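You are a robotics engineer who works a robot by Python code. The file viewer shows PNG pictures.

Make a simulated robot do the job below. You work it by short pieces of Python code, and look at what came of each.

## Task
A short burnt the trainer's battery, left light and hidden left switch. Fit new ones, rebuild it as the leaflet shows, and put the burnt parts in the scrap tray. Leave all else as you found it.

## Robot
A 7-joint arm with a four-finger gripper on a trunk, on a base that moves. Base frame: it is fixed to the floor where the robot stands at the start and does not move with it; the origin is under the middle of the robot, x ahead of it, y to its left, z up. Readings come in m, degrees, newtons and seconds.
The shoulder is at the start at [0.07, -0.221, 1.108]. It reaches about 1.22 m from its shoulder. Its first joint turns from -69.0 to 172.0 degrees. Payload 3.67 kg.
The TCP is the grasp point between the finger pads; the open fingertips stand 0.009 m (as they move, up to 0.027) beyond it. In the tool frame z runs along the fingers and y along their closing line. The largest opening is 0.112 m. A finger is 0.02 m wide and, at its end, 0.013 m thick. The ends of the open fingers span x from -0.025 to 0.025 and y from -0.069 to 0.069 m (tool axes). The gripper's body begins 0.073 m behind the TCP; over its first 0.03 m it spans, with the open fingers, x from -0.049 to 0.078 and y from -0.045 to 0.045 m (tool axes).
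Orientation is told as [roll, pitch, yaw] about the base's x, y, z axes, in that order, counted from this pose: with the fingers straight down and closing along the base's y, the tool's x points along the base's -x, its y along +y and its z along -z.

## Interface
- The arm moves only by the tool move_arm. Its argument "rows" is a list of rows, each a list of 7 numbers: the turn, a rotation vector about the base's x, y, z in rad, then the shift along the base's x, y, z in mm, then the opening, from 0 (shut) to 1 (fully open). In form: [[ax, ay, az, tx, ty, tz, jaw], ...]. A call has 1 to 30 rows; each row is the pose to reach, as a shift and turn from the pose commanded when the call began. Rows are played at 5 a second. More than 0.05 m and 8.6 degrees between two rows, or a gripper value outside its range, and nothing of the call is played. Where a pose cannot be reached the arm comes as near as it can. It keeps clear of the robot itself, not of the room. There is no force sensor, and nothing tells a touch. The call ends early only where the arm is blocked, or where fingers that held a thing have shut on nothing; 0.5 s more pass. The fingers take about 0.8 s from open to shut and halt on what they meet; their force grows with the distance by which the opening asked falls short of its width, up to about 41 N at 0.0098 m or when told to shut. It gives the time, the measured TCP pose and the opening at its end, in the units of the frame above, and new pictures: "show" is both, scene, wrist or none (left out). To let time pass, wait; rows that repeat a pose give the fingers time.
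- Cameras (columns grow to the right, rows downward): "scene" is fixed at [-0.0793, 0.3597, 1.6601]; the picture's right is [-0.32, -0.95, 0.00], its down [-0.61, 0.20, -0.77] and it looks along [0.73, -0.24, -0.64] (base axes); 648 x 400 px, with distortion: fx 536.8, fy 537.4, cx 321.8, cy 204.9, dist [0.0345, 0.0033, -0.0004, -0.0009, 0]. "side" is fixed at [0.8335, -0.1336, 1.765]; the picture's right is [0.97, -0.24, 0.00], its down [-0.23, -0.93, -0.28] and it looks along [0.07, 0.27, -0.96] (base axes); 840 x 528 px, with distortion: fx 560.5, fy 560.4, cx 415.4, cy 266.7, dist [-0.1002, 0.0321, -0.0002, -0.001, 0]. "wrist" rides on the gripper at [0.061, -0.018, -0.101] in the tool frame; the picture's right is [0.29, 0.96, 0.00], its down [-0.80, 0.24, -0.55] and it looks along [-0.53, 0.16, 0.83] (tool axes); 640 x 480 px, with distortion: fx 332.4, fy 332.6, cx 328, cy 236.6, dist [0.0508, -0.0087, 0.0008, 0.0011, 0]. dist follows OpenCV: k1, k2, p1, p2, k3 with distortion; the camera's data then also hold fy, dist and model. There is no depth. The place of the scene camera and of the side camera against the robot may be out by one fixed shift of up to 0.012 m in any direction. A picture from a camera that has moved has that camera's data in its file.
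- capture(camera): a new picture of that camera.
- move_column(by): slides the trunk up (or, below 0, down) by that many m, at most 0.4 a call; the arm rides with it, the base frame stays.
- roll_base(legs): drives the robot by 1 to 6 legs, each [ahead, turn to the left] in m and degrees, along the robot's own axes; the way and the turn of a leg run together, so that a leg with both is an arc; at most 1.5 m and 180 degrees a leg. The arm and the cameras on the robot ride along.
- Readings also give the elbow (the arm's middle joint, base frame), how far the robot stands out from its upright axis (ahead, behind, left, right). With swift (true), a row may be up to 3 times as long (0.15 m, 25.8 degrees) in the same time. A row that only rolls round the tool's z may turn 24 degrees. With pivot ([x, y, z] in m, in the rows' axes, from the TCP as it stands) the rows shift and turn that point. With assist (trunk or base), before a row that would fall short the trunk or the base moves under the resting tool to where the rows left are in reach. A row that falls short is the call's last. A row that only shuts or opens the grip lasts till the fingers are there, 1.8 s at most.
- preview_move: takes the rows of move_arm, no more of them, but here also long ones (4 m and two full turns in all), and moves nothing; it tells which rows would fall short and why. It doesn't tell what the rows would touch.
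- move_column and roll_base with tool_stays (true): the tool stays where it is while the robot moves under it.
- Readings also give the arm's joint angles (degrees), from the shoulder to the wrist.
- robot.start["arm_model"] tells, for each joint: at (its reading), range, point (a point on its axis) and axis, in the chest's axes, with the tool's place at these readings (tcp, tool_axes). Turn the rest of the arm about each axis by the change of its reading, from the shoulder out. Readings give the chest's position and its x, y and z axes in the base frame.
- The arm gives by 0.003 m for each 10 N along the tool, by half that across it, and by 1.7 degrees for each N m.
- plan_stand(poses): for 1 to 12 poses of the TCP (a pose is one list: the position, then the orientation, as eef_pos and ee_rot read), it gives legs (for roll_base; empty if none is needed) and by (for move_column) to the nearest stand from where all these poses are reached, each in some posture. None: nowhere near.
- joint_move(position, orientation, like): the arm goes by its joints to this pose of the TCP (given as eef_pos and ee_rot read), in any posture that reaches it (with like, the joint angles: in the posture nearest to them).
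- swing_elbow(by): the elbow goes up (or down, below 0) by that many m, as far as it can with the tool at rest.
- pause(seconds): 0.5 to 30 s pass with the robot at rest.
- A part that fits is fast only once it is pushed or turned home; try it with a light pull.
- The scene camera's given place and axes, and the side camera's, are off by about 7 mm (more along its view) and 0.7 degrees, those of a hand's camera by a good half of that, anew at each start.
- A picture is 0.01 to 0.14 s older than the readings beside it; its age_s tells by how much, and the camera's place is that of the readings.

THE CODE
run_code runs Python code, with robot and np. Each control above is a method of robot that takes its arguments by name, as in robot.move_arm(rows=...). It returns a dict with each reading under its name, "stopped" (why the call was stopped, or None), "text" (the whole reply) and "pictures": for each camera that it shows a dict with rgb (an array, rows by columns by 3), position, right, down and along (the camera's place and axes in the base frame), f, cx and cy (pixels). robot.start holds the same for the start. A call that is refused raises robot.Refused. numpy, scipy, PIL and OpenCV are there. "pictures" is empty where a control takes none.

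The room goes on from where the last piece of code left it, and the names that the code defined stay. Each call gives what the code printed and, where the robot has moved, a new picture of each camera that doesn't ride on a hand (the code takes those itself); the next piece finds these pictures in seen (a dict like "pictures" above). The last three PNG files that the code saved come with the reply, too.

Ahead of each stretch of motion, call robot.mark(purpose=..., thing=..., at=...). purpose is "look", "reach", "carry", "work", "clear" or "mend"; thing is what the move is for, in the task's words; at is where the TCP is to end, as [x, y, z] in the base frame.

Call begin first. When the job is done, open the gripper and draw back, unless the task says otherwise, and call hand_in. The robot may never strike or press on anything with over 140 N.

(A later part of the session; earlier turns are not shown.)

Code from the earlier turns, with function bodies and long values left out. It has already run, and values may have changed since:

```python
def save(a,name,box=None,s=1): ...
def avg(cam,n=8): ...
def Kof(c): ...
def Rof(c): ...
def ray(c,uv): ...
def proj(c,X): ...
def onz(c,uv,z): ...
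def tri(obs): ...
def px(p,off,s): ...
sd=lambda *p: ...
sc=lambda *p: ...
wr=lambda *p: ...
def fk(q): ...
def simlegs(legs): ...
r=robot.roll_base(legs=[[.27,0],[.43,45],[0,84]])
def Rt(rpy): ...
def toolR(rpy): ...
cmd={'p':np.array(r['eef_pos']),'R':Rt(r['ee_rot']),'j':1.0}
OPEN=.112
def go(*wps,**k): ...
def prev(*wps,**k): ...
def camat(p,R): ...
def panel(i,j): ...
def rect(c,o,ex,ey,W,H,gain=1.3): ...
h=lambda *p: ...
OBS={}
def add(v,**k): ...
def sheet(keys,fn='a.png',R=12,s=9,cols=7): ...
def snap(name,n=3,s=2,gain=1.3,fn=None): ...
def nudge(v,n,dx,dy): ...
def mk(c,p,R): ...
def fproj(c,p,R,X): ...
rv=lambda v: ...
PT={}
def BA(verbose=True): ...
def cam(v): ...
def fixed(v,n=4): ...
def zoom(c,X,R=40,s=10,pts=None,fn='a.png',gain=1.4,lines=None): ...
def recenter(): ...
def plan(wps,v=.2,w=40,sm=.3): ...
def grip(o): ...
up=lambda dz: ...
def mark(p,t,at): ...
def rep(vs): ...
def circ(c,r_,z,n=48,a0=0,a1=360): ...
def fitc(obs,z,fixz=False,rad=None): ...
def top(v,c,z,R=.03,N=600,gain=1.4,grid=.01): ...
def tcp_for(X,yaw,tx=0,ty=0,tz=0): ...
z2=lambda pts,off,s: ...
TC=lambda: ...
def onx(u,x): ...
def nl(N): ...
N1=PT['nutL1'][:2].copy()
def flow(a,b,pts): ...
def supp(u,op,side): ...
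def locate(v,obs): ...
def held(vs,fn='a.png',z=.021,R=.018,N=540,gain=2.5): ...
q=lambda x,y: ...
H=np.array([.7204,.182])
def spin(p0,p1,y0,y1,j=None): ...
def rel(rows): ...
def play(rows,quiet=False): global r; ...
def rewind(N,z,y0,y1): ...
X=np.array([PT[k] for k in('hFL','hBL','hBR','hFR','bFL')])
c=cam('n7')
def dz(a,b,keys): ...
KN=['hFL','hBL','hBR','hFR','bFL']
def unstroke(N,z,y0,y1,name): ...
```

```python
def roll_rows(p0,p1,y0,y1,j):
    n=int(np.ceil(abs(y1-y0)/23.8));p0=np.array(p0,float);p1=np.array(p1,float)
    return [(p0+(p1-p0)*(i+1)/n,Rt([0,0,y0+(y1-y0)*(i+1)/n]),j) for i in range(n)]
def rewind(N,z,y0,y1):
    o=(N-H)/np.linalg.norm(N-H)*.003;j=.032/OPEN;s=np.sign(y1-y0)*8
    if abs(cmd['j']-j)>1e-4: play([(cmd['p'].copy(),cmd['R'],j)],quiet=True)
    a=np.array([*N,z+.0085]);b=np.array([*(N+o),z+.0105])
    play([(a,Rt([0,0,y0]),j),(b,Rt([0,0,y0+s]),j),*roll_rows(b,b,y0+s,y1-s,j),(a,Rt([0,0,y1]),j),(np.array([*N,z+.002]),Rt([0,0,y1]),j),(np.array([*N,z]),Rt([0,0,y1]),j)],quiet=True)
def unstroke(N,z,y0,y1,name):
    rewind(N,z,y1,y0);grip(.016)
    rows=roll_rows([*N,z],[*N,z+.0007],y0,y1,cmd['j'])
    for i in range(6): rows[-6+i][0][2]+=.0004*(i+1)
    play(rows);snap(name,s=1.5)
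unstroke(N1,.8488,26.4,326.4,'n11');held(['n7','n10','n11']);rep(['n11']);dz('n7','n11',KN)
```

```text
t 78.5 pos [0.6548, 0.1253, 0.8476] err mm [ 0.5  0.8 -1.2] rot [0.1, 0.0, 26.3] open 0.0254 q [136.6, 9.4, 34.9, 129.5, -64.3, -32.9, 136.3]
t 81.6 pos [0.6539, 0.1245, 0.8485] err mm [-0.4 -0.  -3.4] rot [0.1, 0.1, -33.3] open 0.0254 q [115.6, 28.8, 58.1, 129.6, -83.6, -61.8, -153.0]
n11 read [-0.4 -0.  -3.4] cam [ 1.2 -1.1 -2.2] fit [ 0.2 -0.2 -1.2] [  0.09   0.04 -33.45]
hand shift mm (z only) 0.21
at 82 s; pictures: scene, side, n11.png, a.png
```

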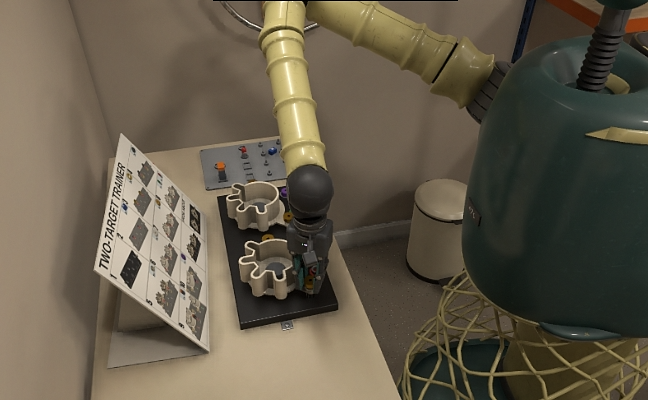

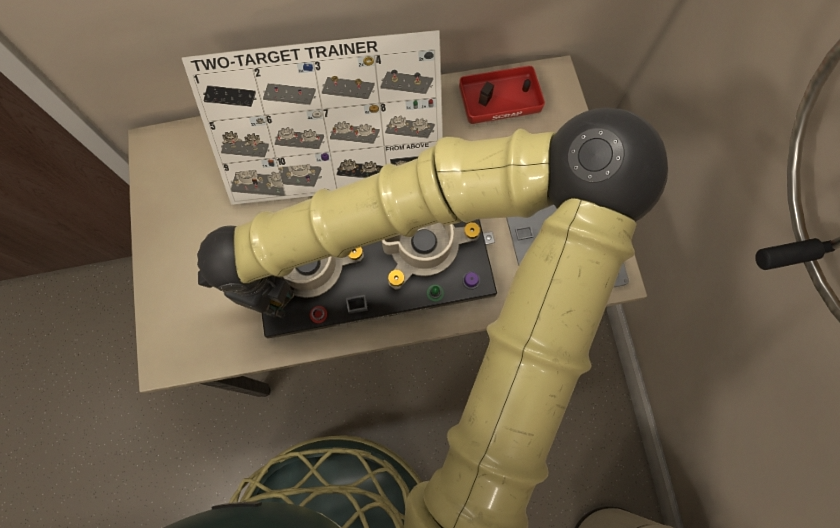

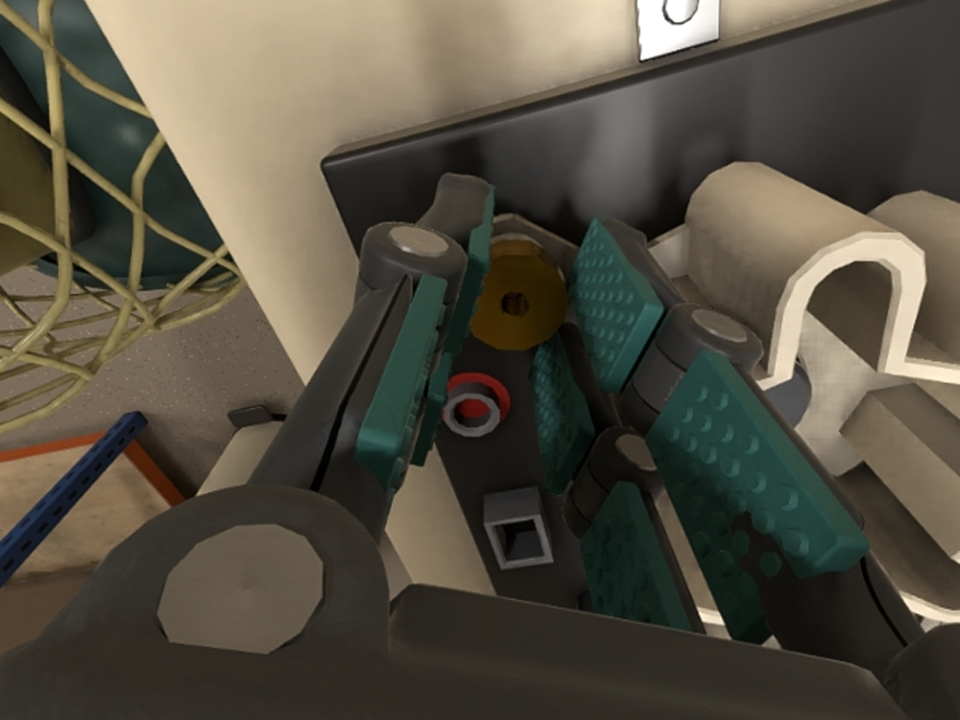

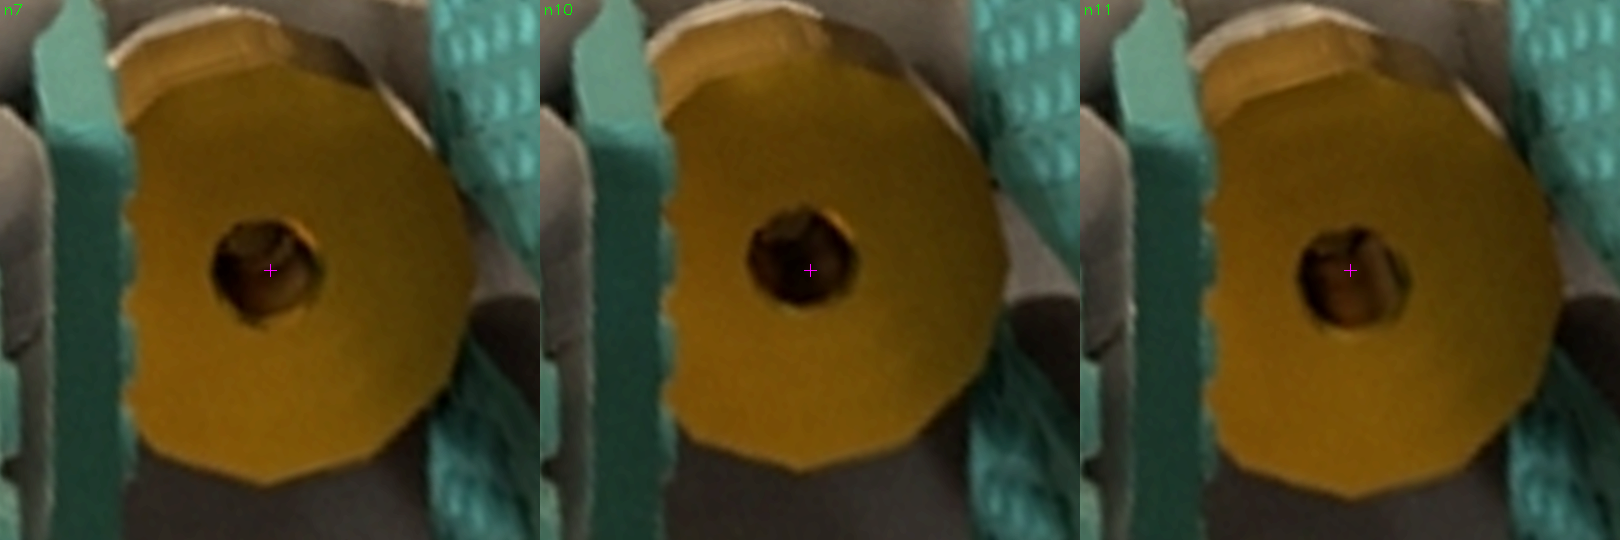

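```python
unstroke(N1,.8492,26.4,326.4,'n12');held(['n7','n11','n12']);rep(['n12']);dz('n7','n12',KN)
```

```text
t 87.3 pos [0.6529, 0.1242, 0.8493] err mm [-1.4 -0.3  0.1] rot [0.1, 0.1, 26.4] open 0.0253 q [138.2, 7.3, 33.4, 129.5, -60.7, -30.7, 133.6]
t 90.4 pos [0.6535, 0.1263, 0.8495] err mm [-0.8  1.8 -2.8] rot [0.3, 0.0, -33.8] open 0.0253 q [116.3, 28.3, 57.6, 129.6, -83.3, -61.3, -152.6]
n12 read [-0.8  1.8 -2.8] cam [ 0.2  0.7 -1. ] fit [-0.1  0.6 -0.8] [  0.22   0.05 -33.64]
hand shift mm (z only) 1.47
at 90 s; pictures: scene, side, n12.png, a.png
```

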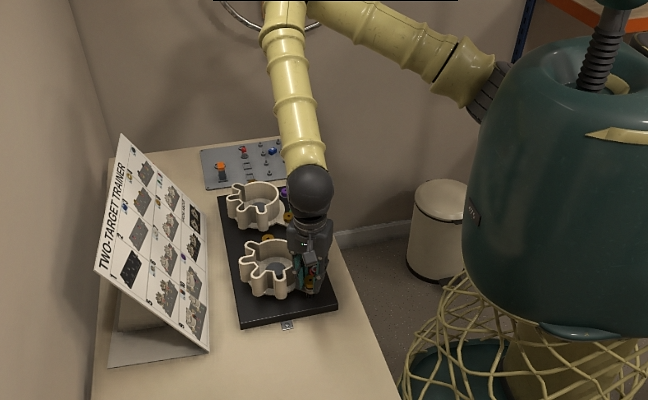

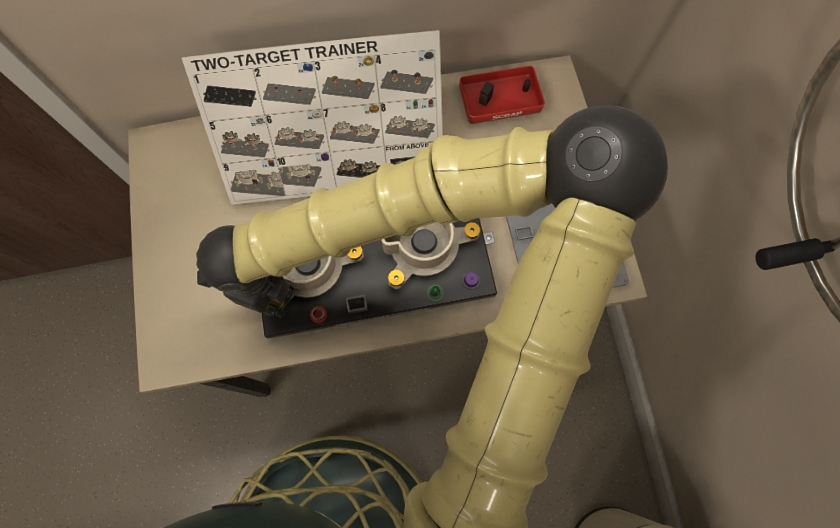

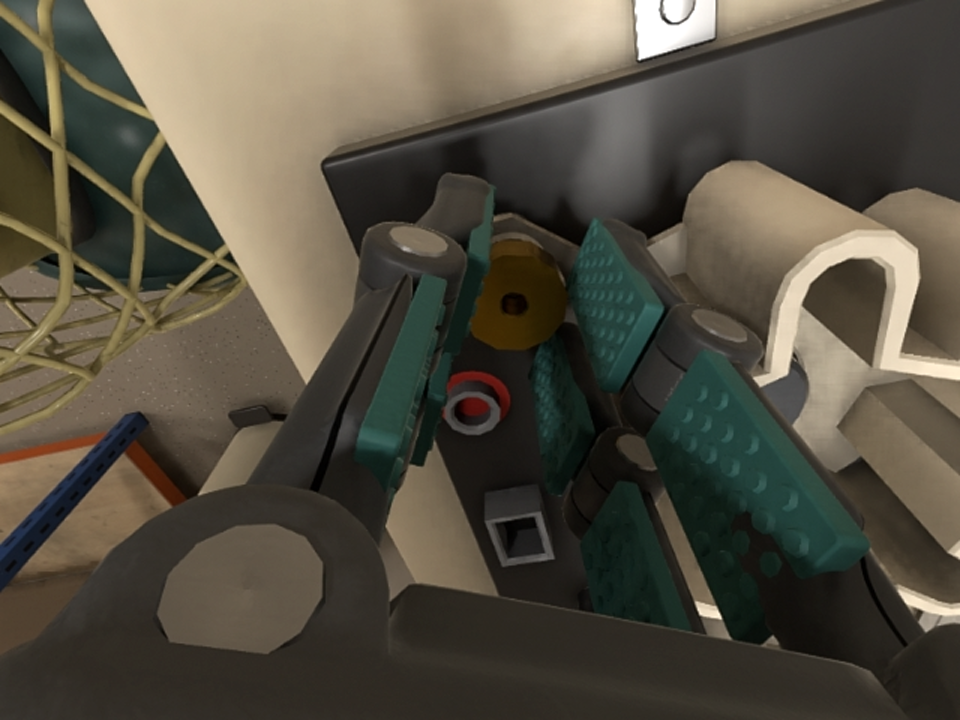

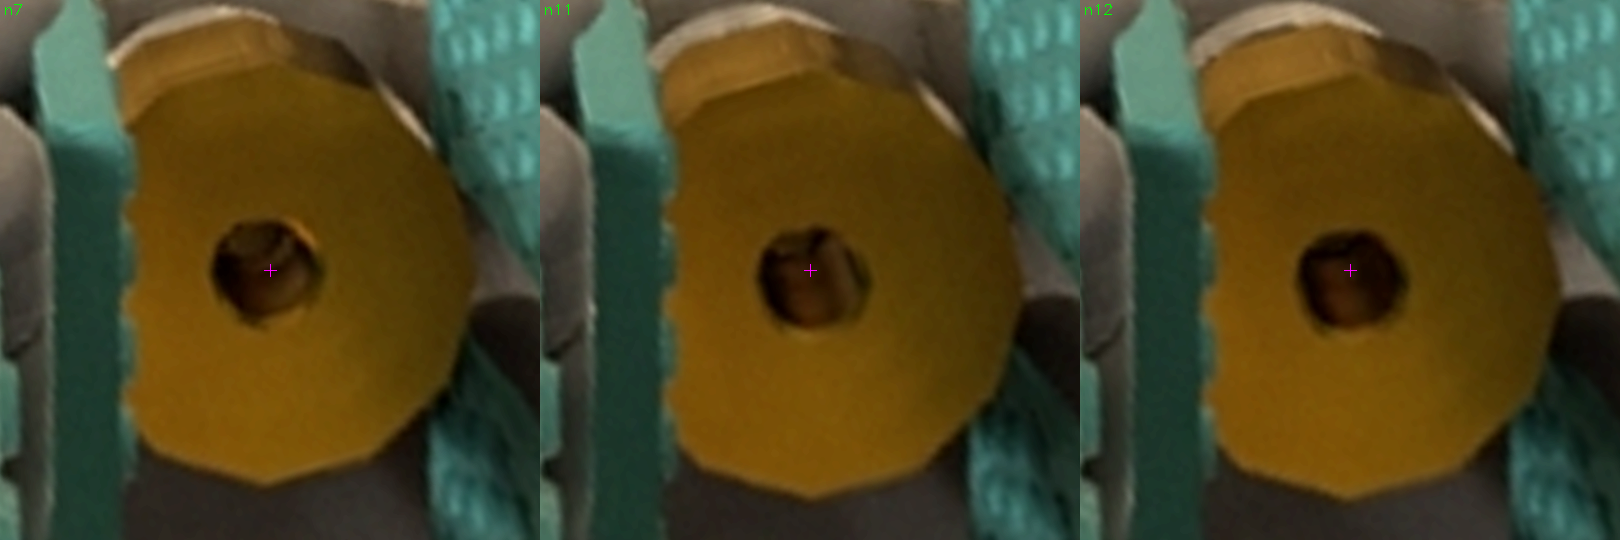

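```python
go((up(.003),None,None),v=.02);snap('n13',s=1.5);dz('n12','n13',KN);held(['n12','n13'])
```

```text
t 91.0 pos [0.6536, 0.1263, 0.8495] err mm [-0.7  1.8 -5.8] rot [0.2, 0.0, -33.9] open 0.0253 q [116.4, 28.3, 57.6, 129.6, -83.1, -61.3, -152.7]
hand shift mm (z only) 0.07
at 91 s; pictures: scene, side, n13.png, a.png
```

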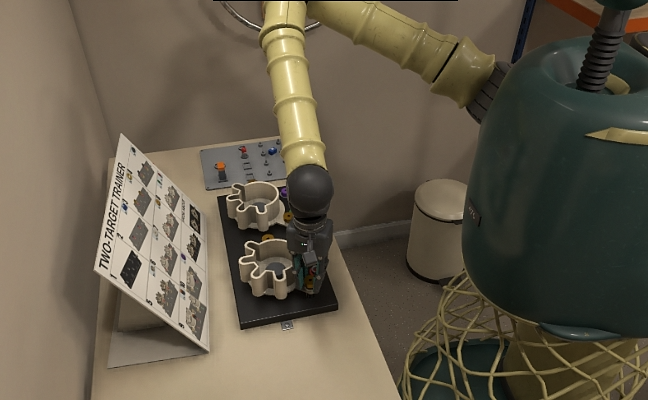

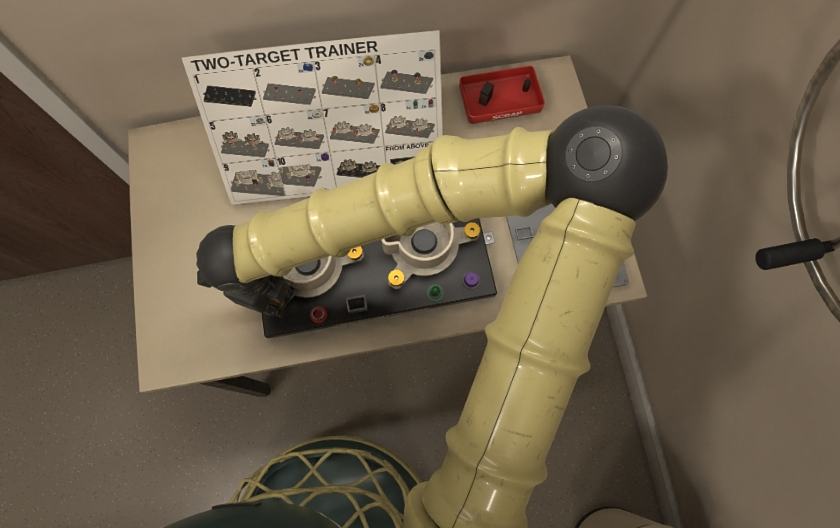

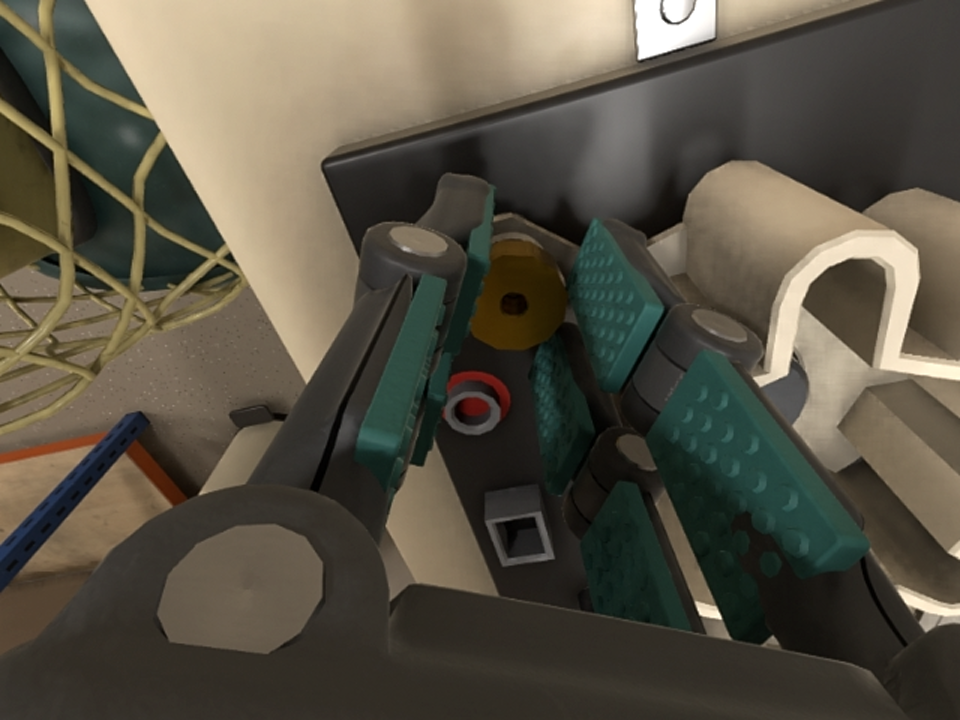

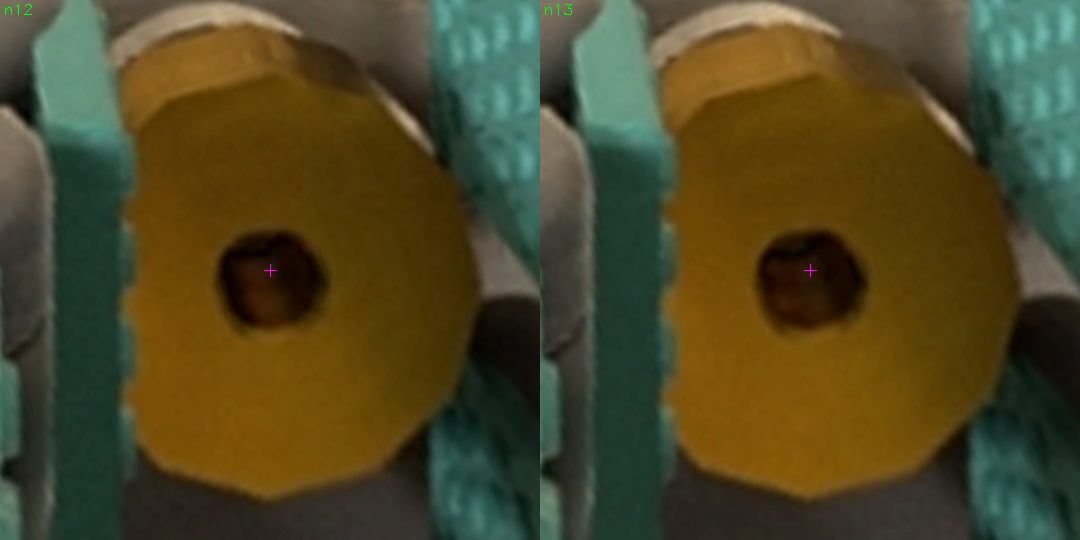

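```python
unstroke(N1,.8502,26.4,326.4,'n14');held(['n12','n14']);rep(['n14']);dz('n12','n14',KN)
```

```text
t 96.2 pos [0.6531, 0.1248, 0.8494] err mm [-1.2  0.3 -0.8] rot [-0.1, 0.2, 26.3] open 0.0263 q [140.3, 4.1, 31.1, 129.4, -54.6, -27.3, 128.6]
t 99.3 pos [0.6524, 0.1262, 0.8522] err mm [-1.9  1.7 -1.1] rot [0.1, -0.2, -33.2] open 0.0257 q [117.4, 27.8, 56.7, 129.4, -82.0, -60.4, -153.7]
n14 read [-1.9  1.7 -1.1] cam [-1.  -0.4  0.4] fit [-0.6  0.3 -0.2] [ -0.2   -0.03 -33.2 ]
hand shift mm (z only) 2.28
at 99 s; pictures: scene, side, n14.png, a.png
```

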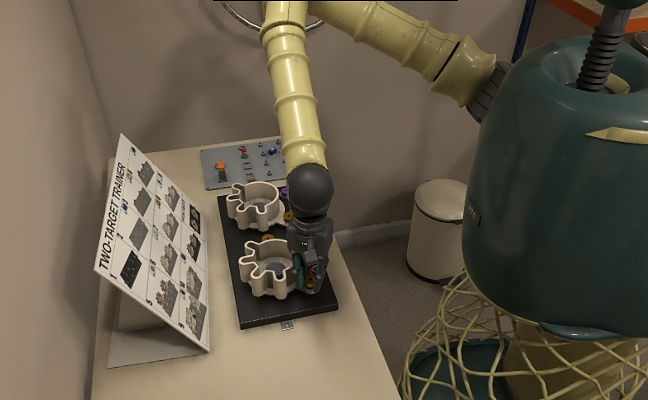

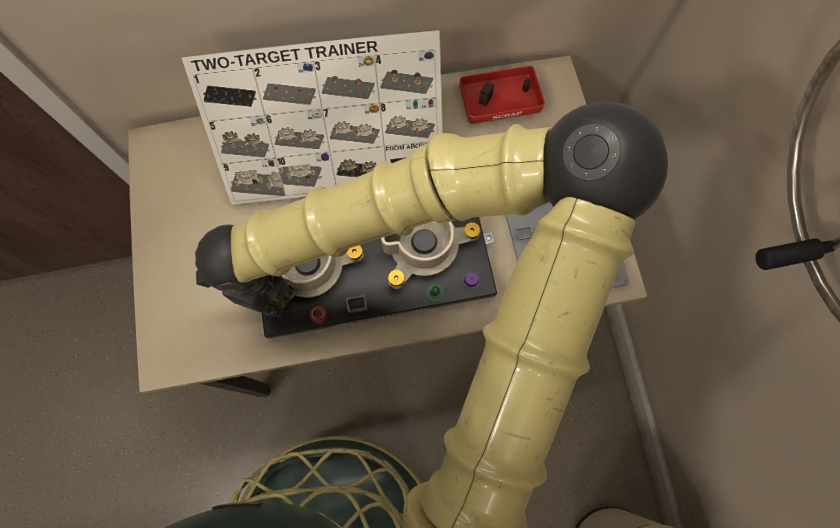

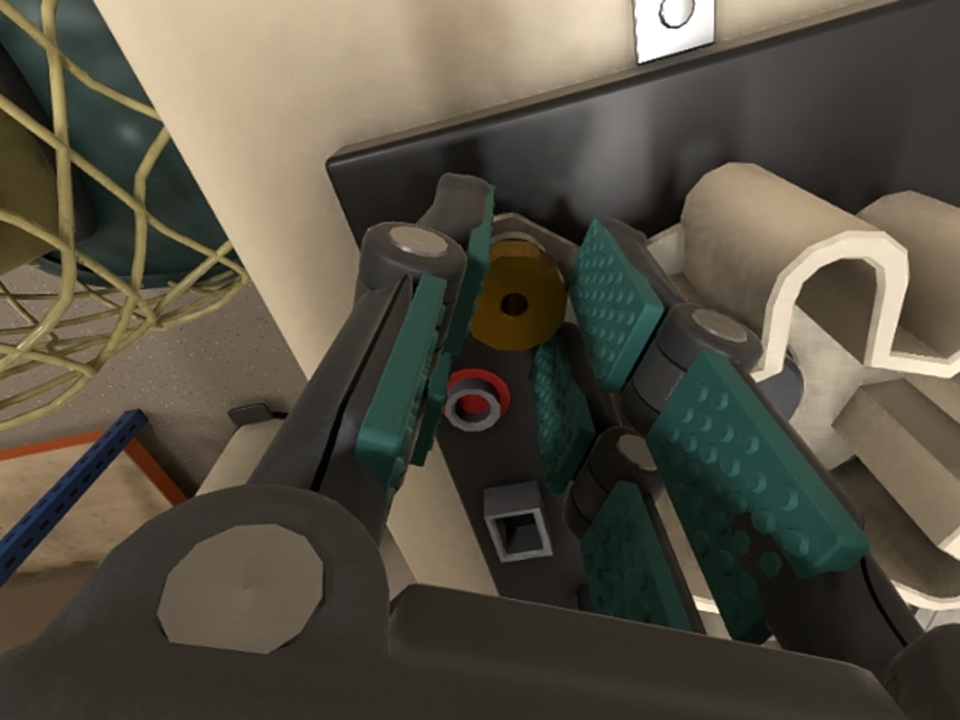

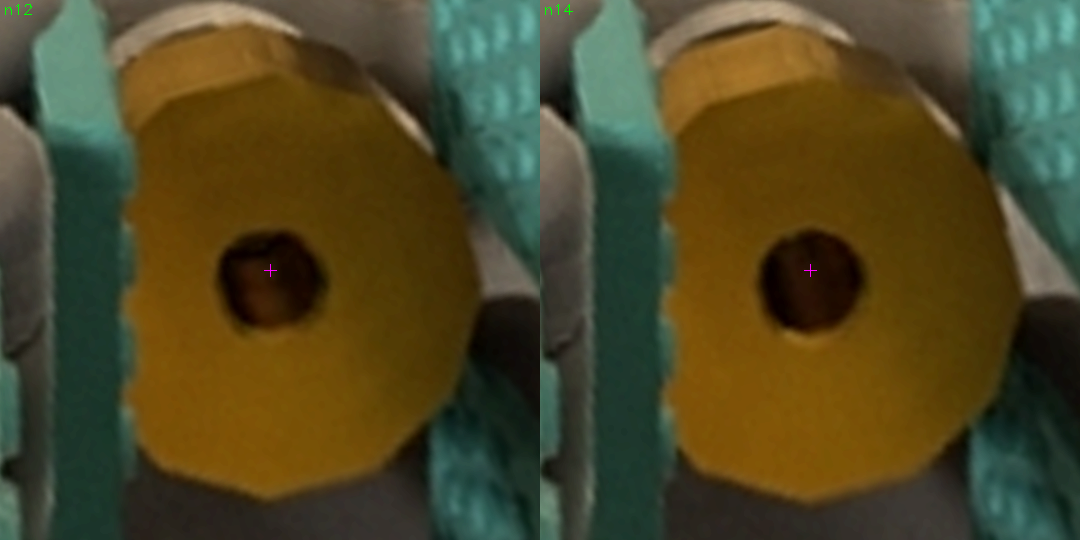

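```python
add('w1',kF=(971,95),kB=(946,160));add('b1',kF=(1237,110),kB=(1236,172));add('n9',kF=(467,425),kB=(390,407));OBS[('w0','kF')]=wr(1115,104);OBS[('w0','kB')]=wr(1199,140)
for k in('kF','kB'): print(tri([(cam(v),OBS[(v,k)]) for v in('w1','b1','n9','w0')]))
print(tri([(cam('t2'),h(1063,196)),(cam('t1'),h(1166,604)),(cam('t3'),np.array([530,91.]))]))
print([onz(cam('l1'),h(992,335),z) for z in(.759,.761,.763)],PT['bFL'])
PK={'n1':np.array([.555,.085]),'w1':np.array([.555,.16]),'n2':np.array([.48,.09]),'w2':np.array([.48,.165])}
mark('carry','front nut of the left housing',[*PK['n1'],.792])
go((up(.005),None,None),v=.025)
if r['eef_pos'][2]>cmd['p'][2]-.0035:
    go(([*N1,.875],None,None),([.59,.095,.875],290,None),([*PK['n1'],.83],266.4,None),v=[.08,.12,.12],w=40);snap('n15')
```

```text
(array([0.5977, 0.1787, 0.7617]), [array([0.7, 0.4]), array([-0.1,  0. ]), array([ 1.1, -1. ]), array([0.7, 0.1])])
(array([0.5991, 0.2018, 0.7624]), [array([0.3, 0. ]), array([0.2, 0.5]), array([ 1.7, -1.1]), array([ 1.1, -0.2])])
(array([1.0323, 0.4868, 0.7612]), [array([-0.4,  0.2]), array([-0.7, -0. ]), array([ 1.7, -0.3])])
[array([0.6134, 0.0754, 0.759 ]), array([0.6146, 0.0748, 0.761 ]), array([0.6158, 0.0743, 0.763 ])] [0.6159 0.0755 0.7808]
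t 100.2 pos [0.654, 0.1253, 0.857] err mm [-0.3  0.8 -1.3] rot [-0.2, 0.1, -33.3] open 0.0257 q [117.8, 28.0, 56.9, 129.5, -81.5, -60.4, -153.8]
t 102.8 pos [0.5552, 0.0859, 0.8304] err mm [0.2 0.9 0.4] rot [0.1, -0.1, -93.4] open 0.0257 q [118.7, 13.0, 56.7, 129.3, -81.9, -53.3, -80.6]
at 103 s; pictures: scene, side, n15.png
```

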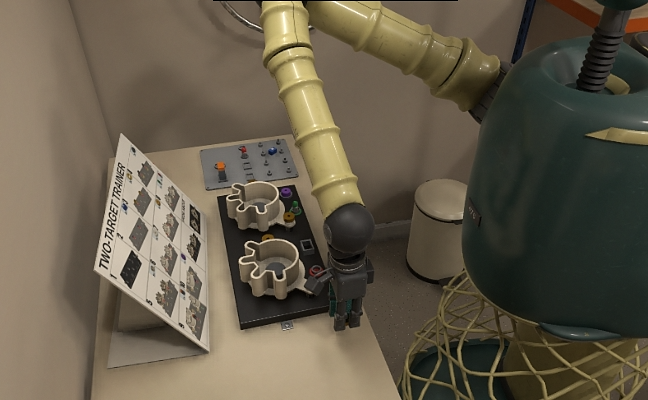

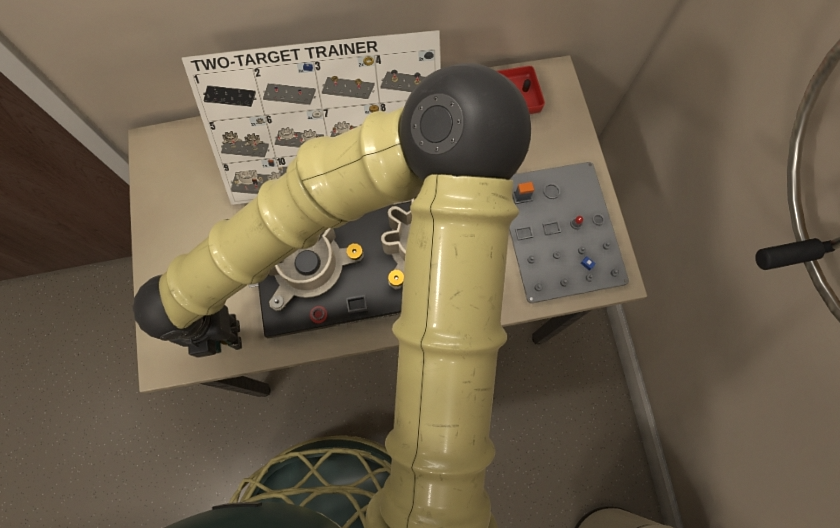

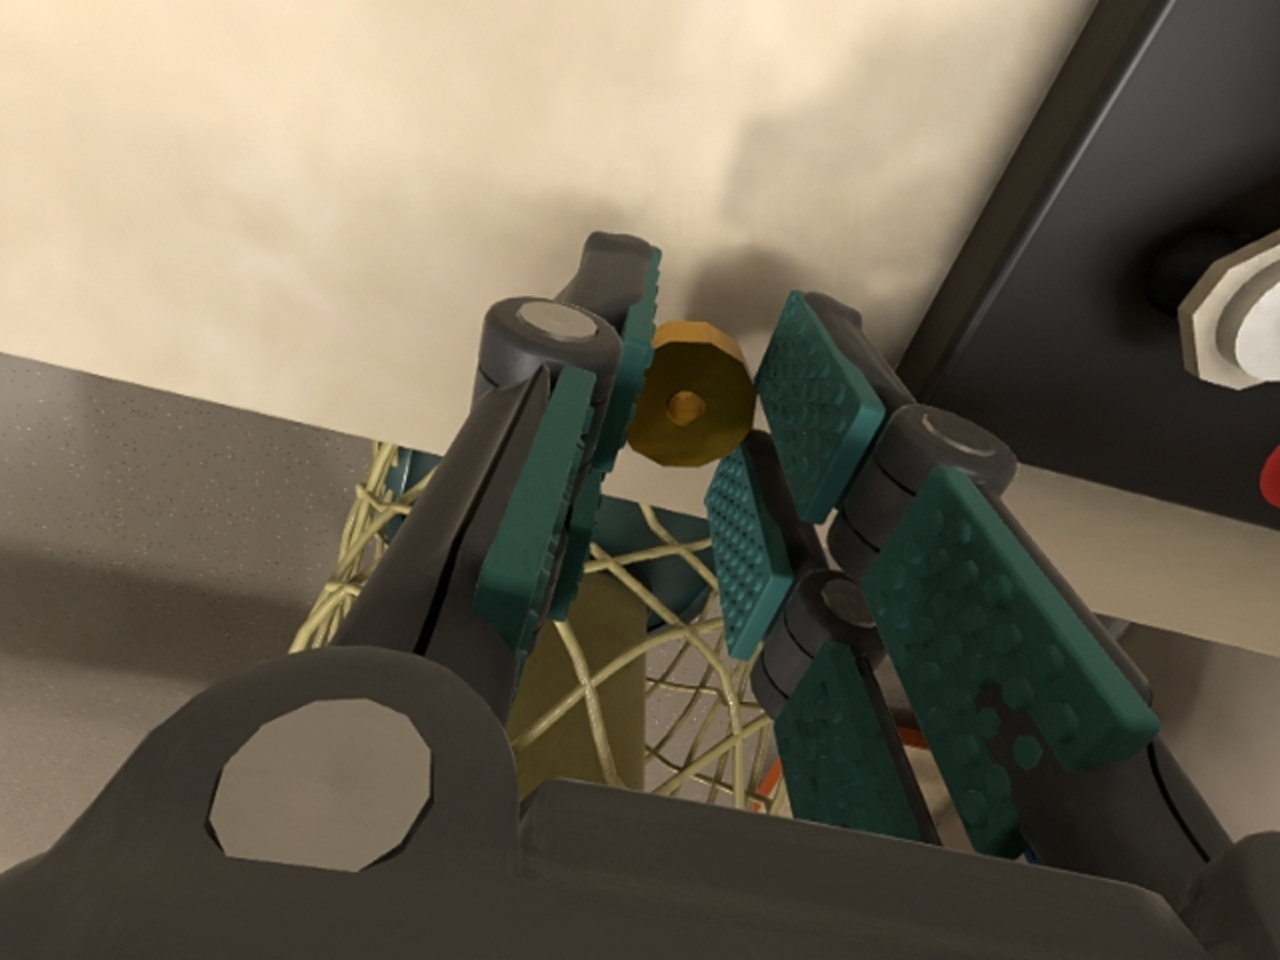

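```python
print(onx((700,342),.0138),onx((698,321),.0138))
go(([*PK['n1'],.796],None,None),([*PK['n1'],.7905],None,None),v=[.08,.02]);snap('n16',s=1);rep(['n16'])
mark('clear','front nut of the left housing',[*PK['n1'],.83]);grip(.036)
go(([*PK['n1'],.82],None,None),v=.1) if False else None
mark('reach','front washer of the left housing',[*N1,.838])
go(([*PK['n1'],.82],None,None),([.585,.095,.872],255,None),([.65,.121,.872],228,None),([*N1,.86],226,None),v=[.1,.14,.14,.08]);snap('wa1')
zoom(cam('wa1'),[*N1,.815],45,10,lines=[circ(N1,.011,.8155),circ(N1,.011,.809),circ(N1,.002,.822)],gain=1.3);
```

```text
[ 0.0138 -0.0021  0.0175] [ 0.0138 -0.0019  0.0281]
t 104.1 pos [0.5556, 0.0852, 0.7936] err mm [0.6 0.2 3.1] rot [0.3, -0.1, -93.3] open 0.0257 q [116.0, 11.2, 54.0, 128.5, -86.1, -51.4, -78.4]
n16 read [0.6 0.2 3.1] cam [-0.3 -1.4  4.4] fit [ 0.1 -0.3  1.7] [  0.09  -0.1  -93.33]
t 104.8 pos [0.5554, 0.0858, 0.7906] err mm [0.4 0.8 0.1] rot [0.1, 0.1, -93.8] open 0.0357 q [115.9, 11.1, 53.8, 128.5, -86.5, -51.2, -77.7]
t 107.1 pos [0.6536, 0.1251, 0.86] err mm [-0.7  0.6  0. ] rot [0.4, 0.0, -133.9] open 0.0357 q [124.6, 23.6, 50.2, 129.3, -76.9, -53.2, -55.4]
a.png off (297, 130) s 10
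at 107 s; pictures: scene, side, n16.png, wa1.png, a.png
```

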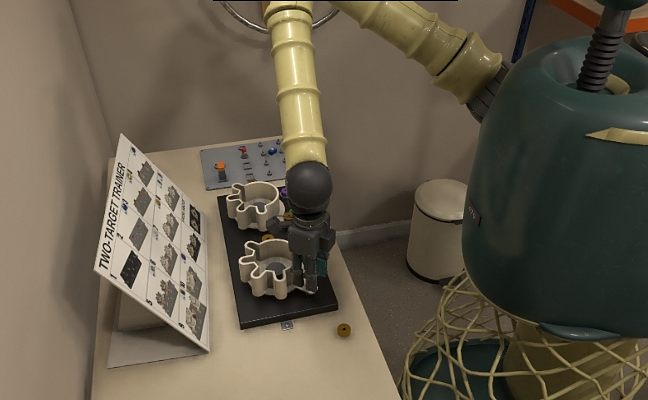

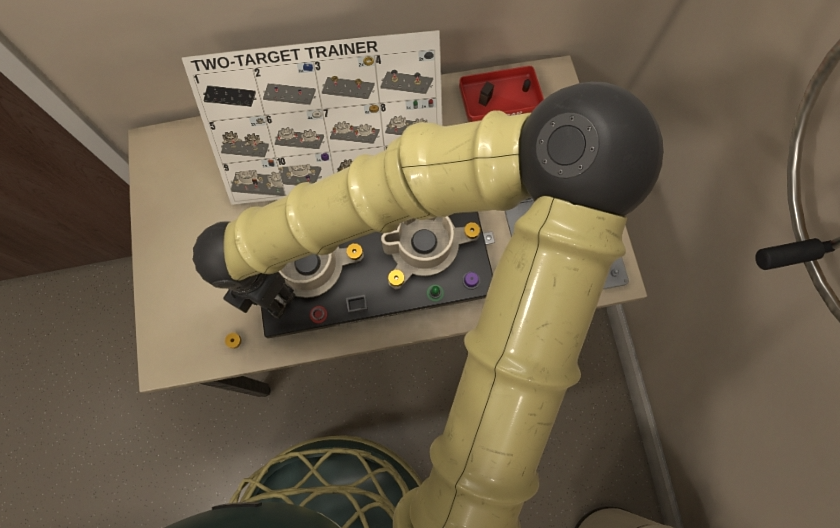

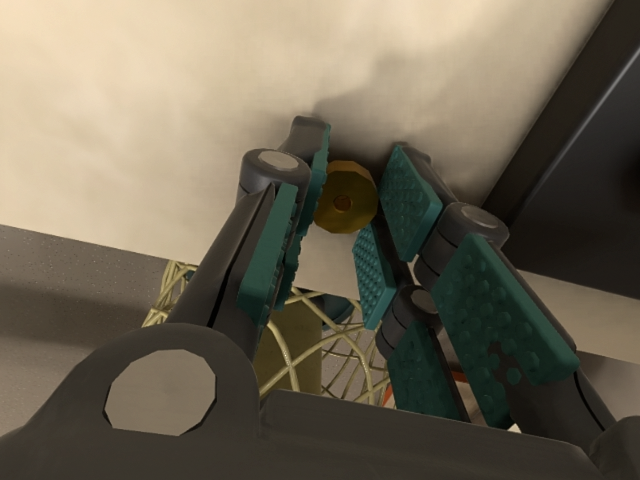

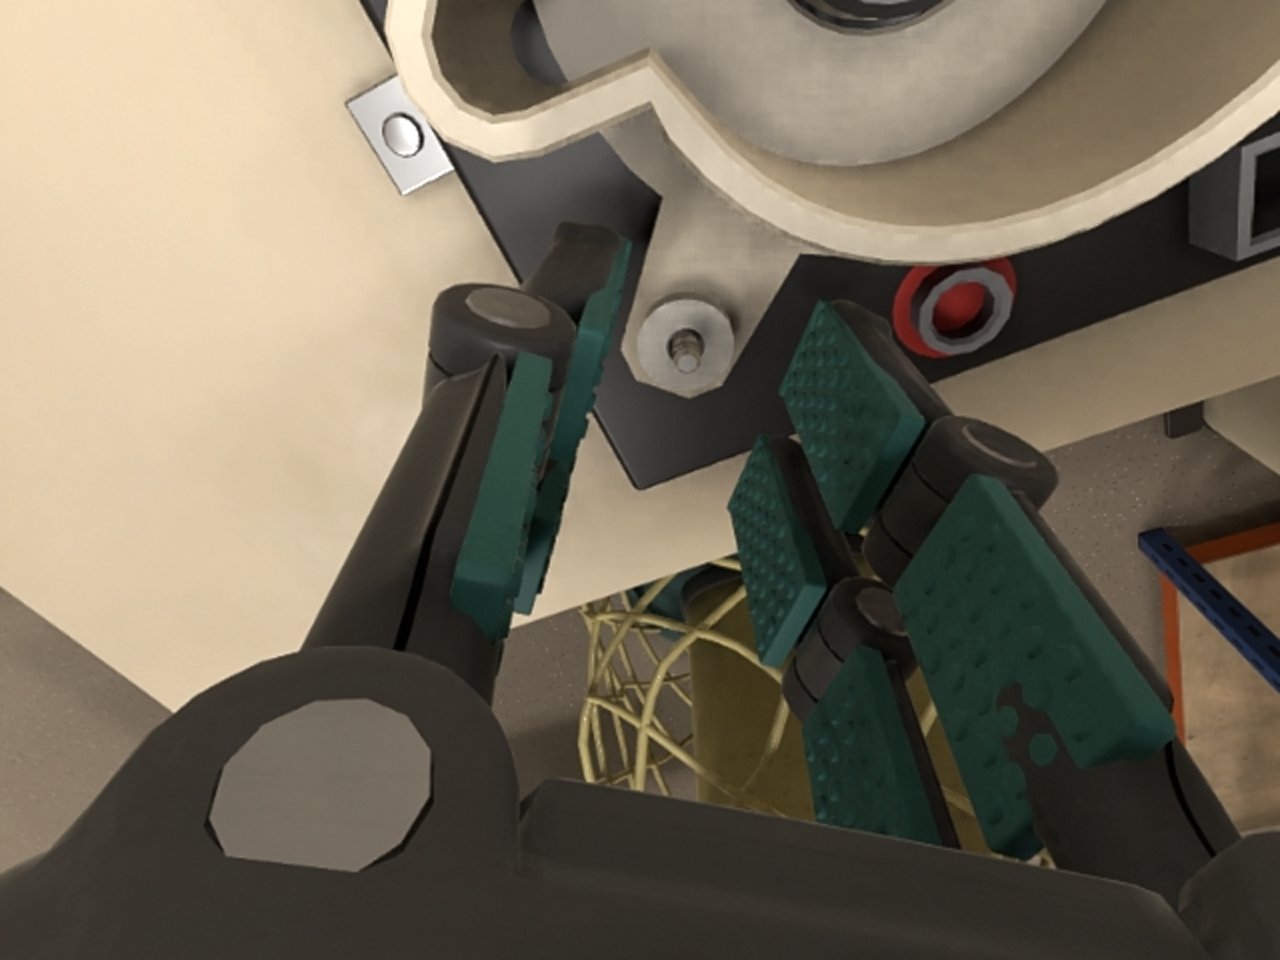

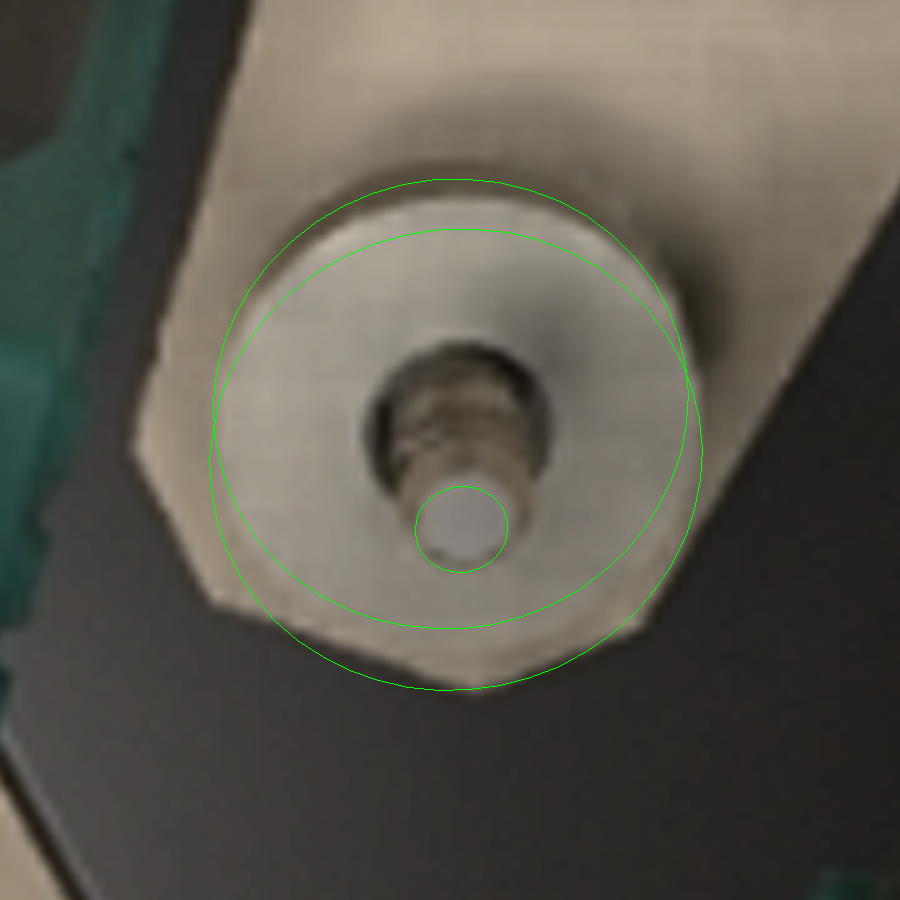

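```python
add('wa1',eA=(621,349),eB=(636,380.5),eC=(690,398.5),eD=(723,385.5),eE=(661,197),kF=(402,195),kB=(346,103),hBL=(1241,148),hFL=(1237,261),st1=(686,364))
add('n15',eB=(1192,316),eC=(1199,377),eA=(1225,271),eD=(1238,390));add('n1',eE=(680,403));add('b1',eE=(1102,160))
OBS.pop(('n9','kF'));OBS.pop(('n9','kB'))
sheet([k for k in OBS if k[0] in('wa1','n15') or k[1]=='eE'])
BA(['eA','eB','eC','eD','eE','kF','kB','nutL1','nutL2'])
zoom(cam('n15'),h(1220,320),40,10,gain=1.3,fn='b.png',lines=[circ(N1,.011,.8125),circ(N1,.011,.808)]);
```

```text
dt [-6.0767 -4.6342  6.6639] [0.3289 0.2652 0.563 ] dr [0.0143 0.3163 0.0651] off [-0.1473  0.0967  0.0982] ab [-0.2825  0.2804  0.4985] ztip [0.0316, 0.06, 0.1119] [0.0267 0.0239 0.0083]
[('b1', 'hBL', array([-0.1, -1.3])), ('l1', 'hBL', array([0.3, 1. ])), ('finger rms', 0.691280806621835)]
eA [0.6395 0.1288 0.8068] [0.4 0.4 0.9]
eB [0.639  0.1206 0.8075] [0.4 0.4 0.9]
eC [0.6484 0.1102 0.8072] [0.4 0.5 0.9]
eD [0.6571 0.1095 0.8072] [0.4 0.5 0.9]
eE [0.6627 0.1543 0.8062] [0.3 0.3 0.9]
kB [0.5993 0.2017 0.7621] [0.5 0.4 1.1]
kF [0.5977 0.1787 0.7615] [0.5 0.4 1. ]
nutL1 [0.6543 0.1248 0.8264] [0.4 0.4 0.9]
nutL2 [0.8081 0.1783 0.827 ] [0.4 0.4 0.8]
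b.png off (569, 119) s 10
at 107 s; pictures: a.png, b.png
```

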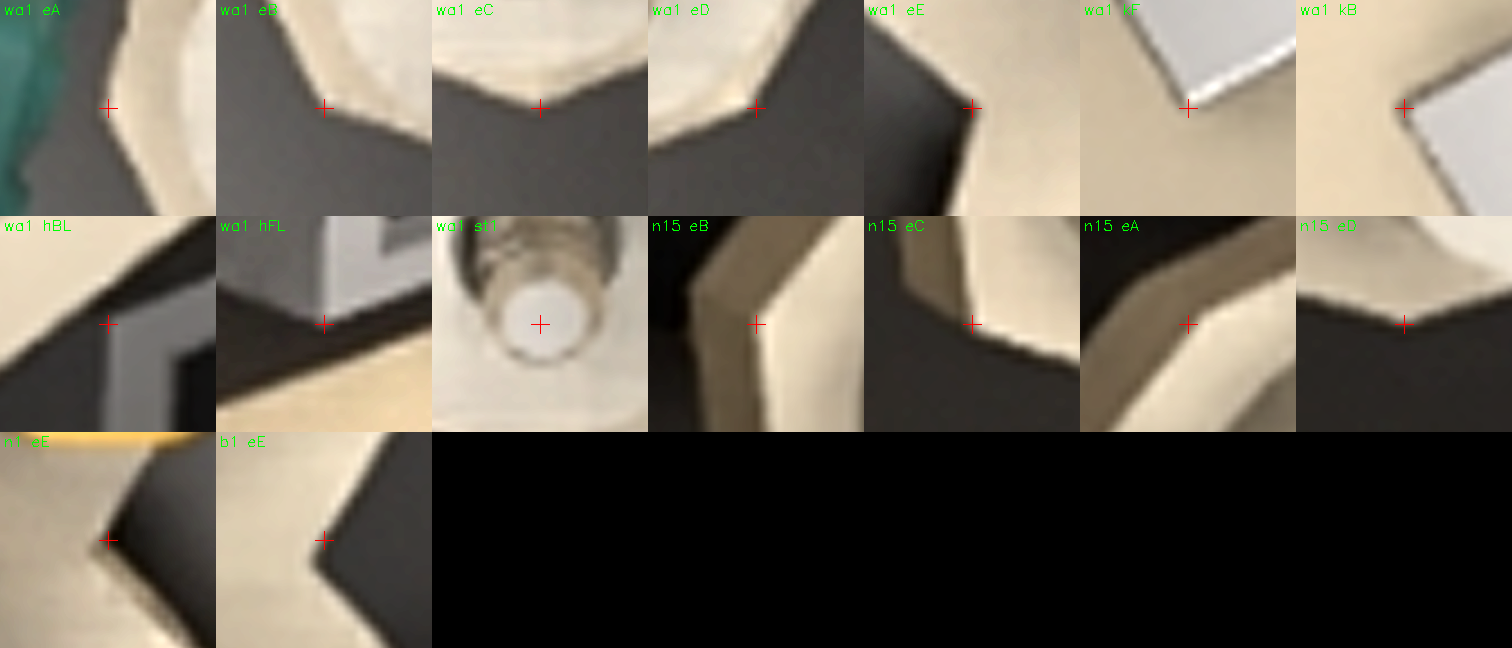

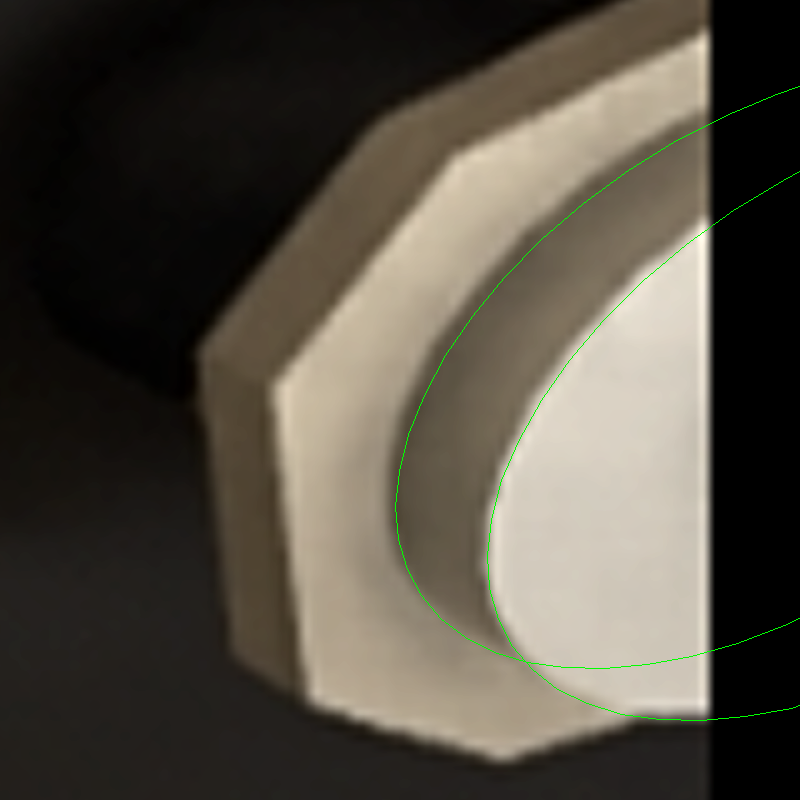

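```python
recenter();N1=PT['nutL1'][:2].copy();N2=PT['nutL2'][:2].copy();ZW=.8354
go(([*N1,.841],None,.031),([*N1,ZW],None,None),v=[.06,.025]);grip(.0135);snap('wa2',s=1.5)
mark('carry','front washer of the left housing',[*PK['w1'],.789])
go(([*N1,.858],None,None),v=.04);snap('wa3',s=1.5);held(['wa2','wa3'],z=.023,gain=1.5)
```

```text
t 108.6 pos [0.6543, 0.1253, 0.835] err mm [ 0.   0.5 -0.4] rot [0.4, 0.0, -133.9] open 0.0308 q [122.7, 22.7, 48.6, 129.3, -80.0, -51.5, -53.5]
t 109.1 pos [0.6544, 0.1257, 0.8348] err mm [ 0.1  0.9 -0.6] rot [0.3, 0.0, -133.9] open 0.0194 q [122.6, 22.6, 48.6, 129.2, -80.1, -51.5, -53.5]
t 110.4 pos [0.6539, 0.1272, 0.8571] err mm [-0.4  2.4 -0.9] rot [0.3, 0.0, -133.9] open 0.0194 q [124.5, 23.4, 49.6, 129.3, -77.2, -52.6, -55.3]
at 110 s; pictures: scene, side, wa2.png, wa3.png, a.png
```

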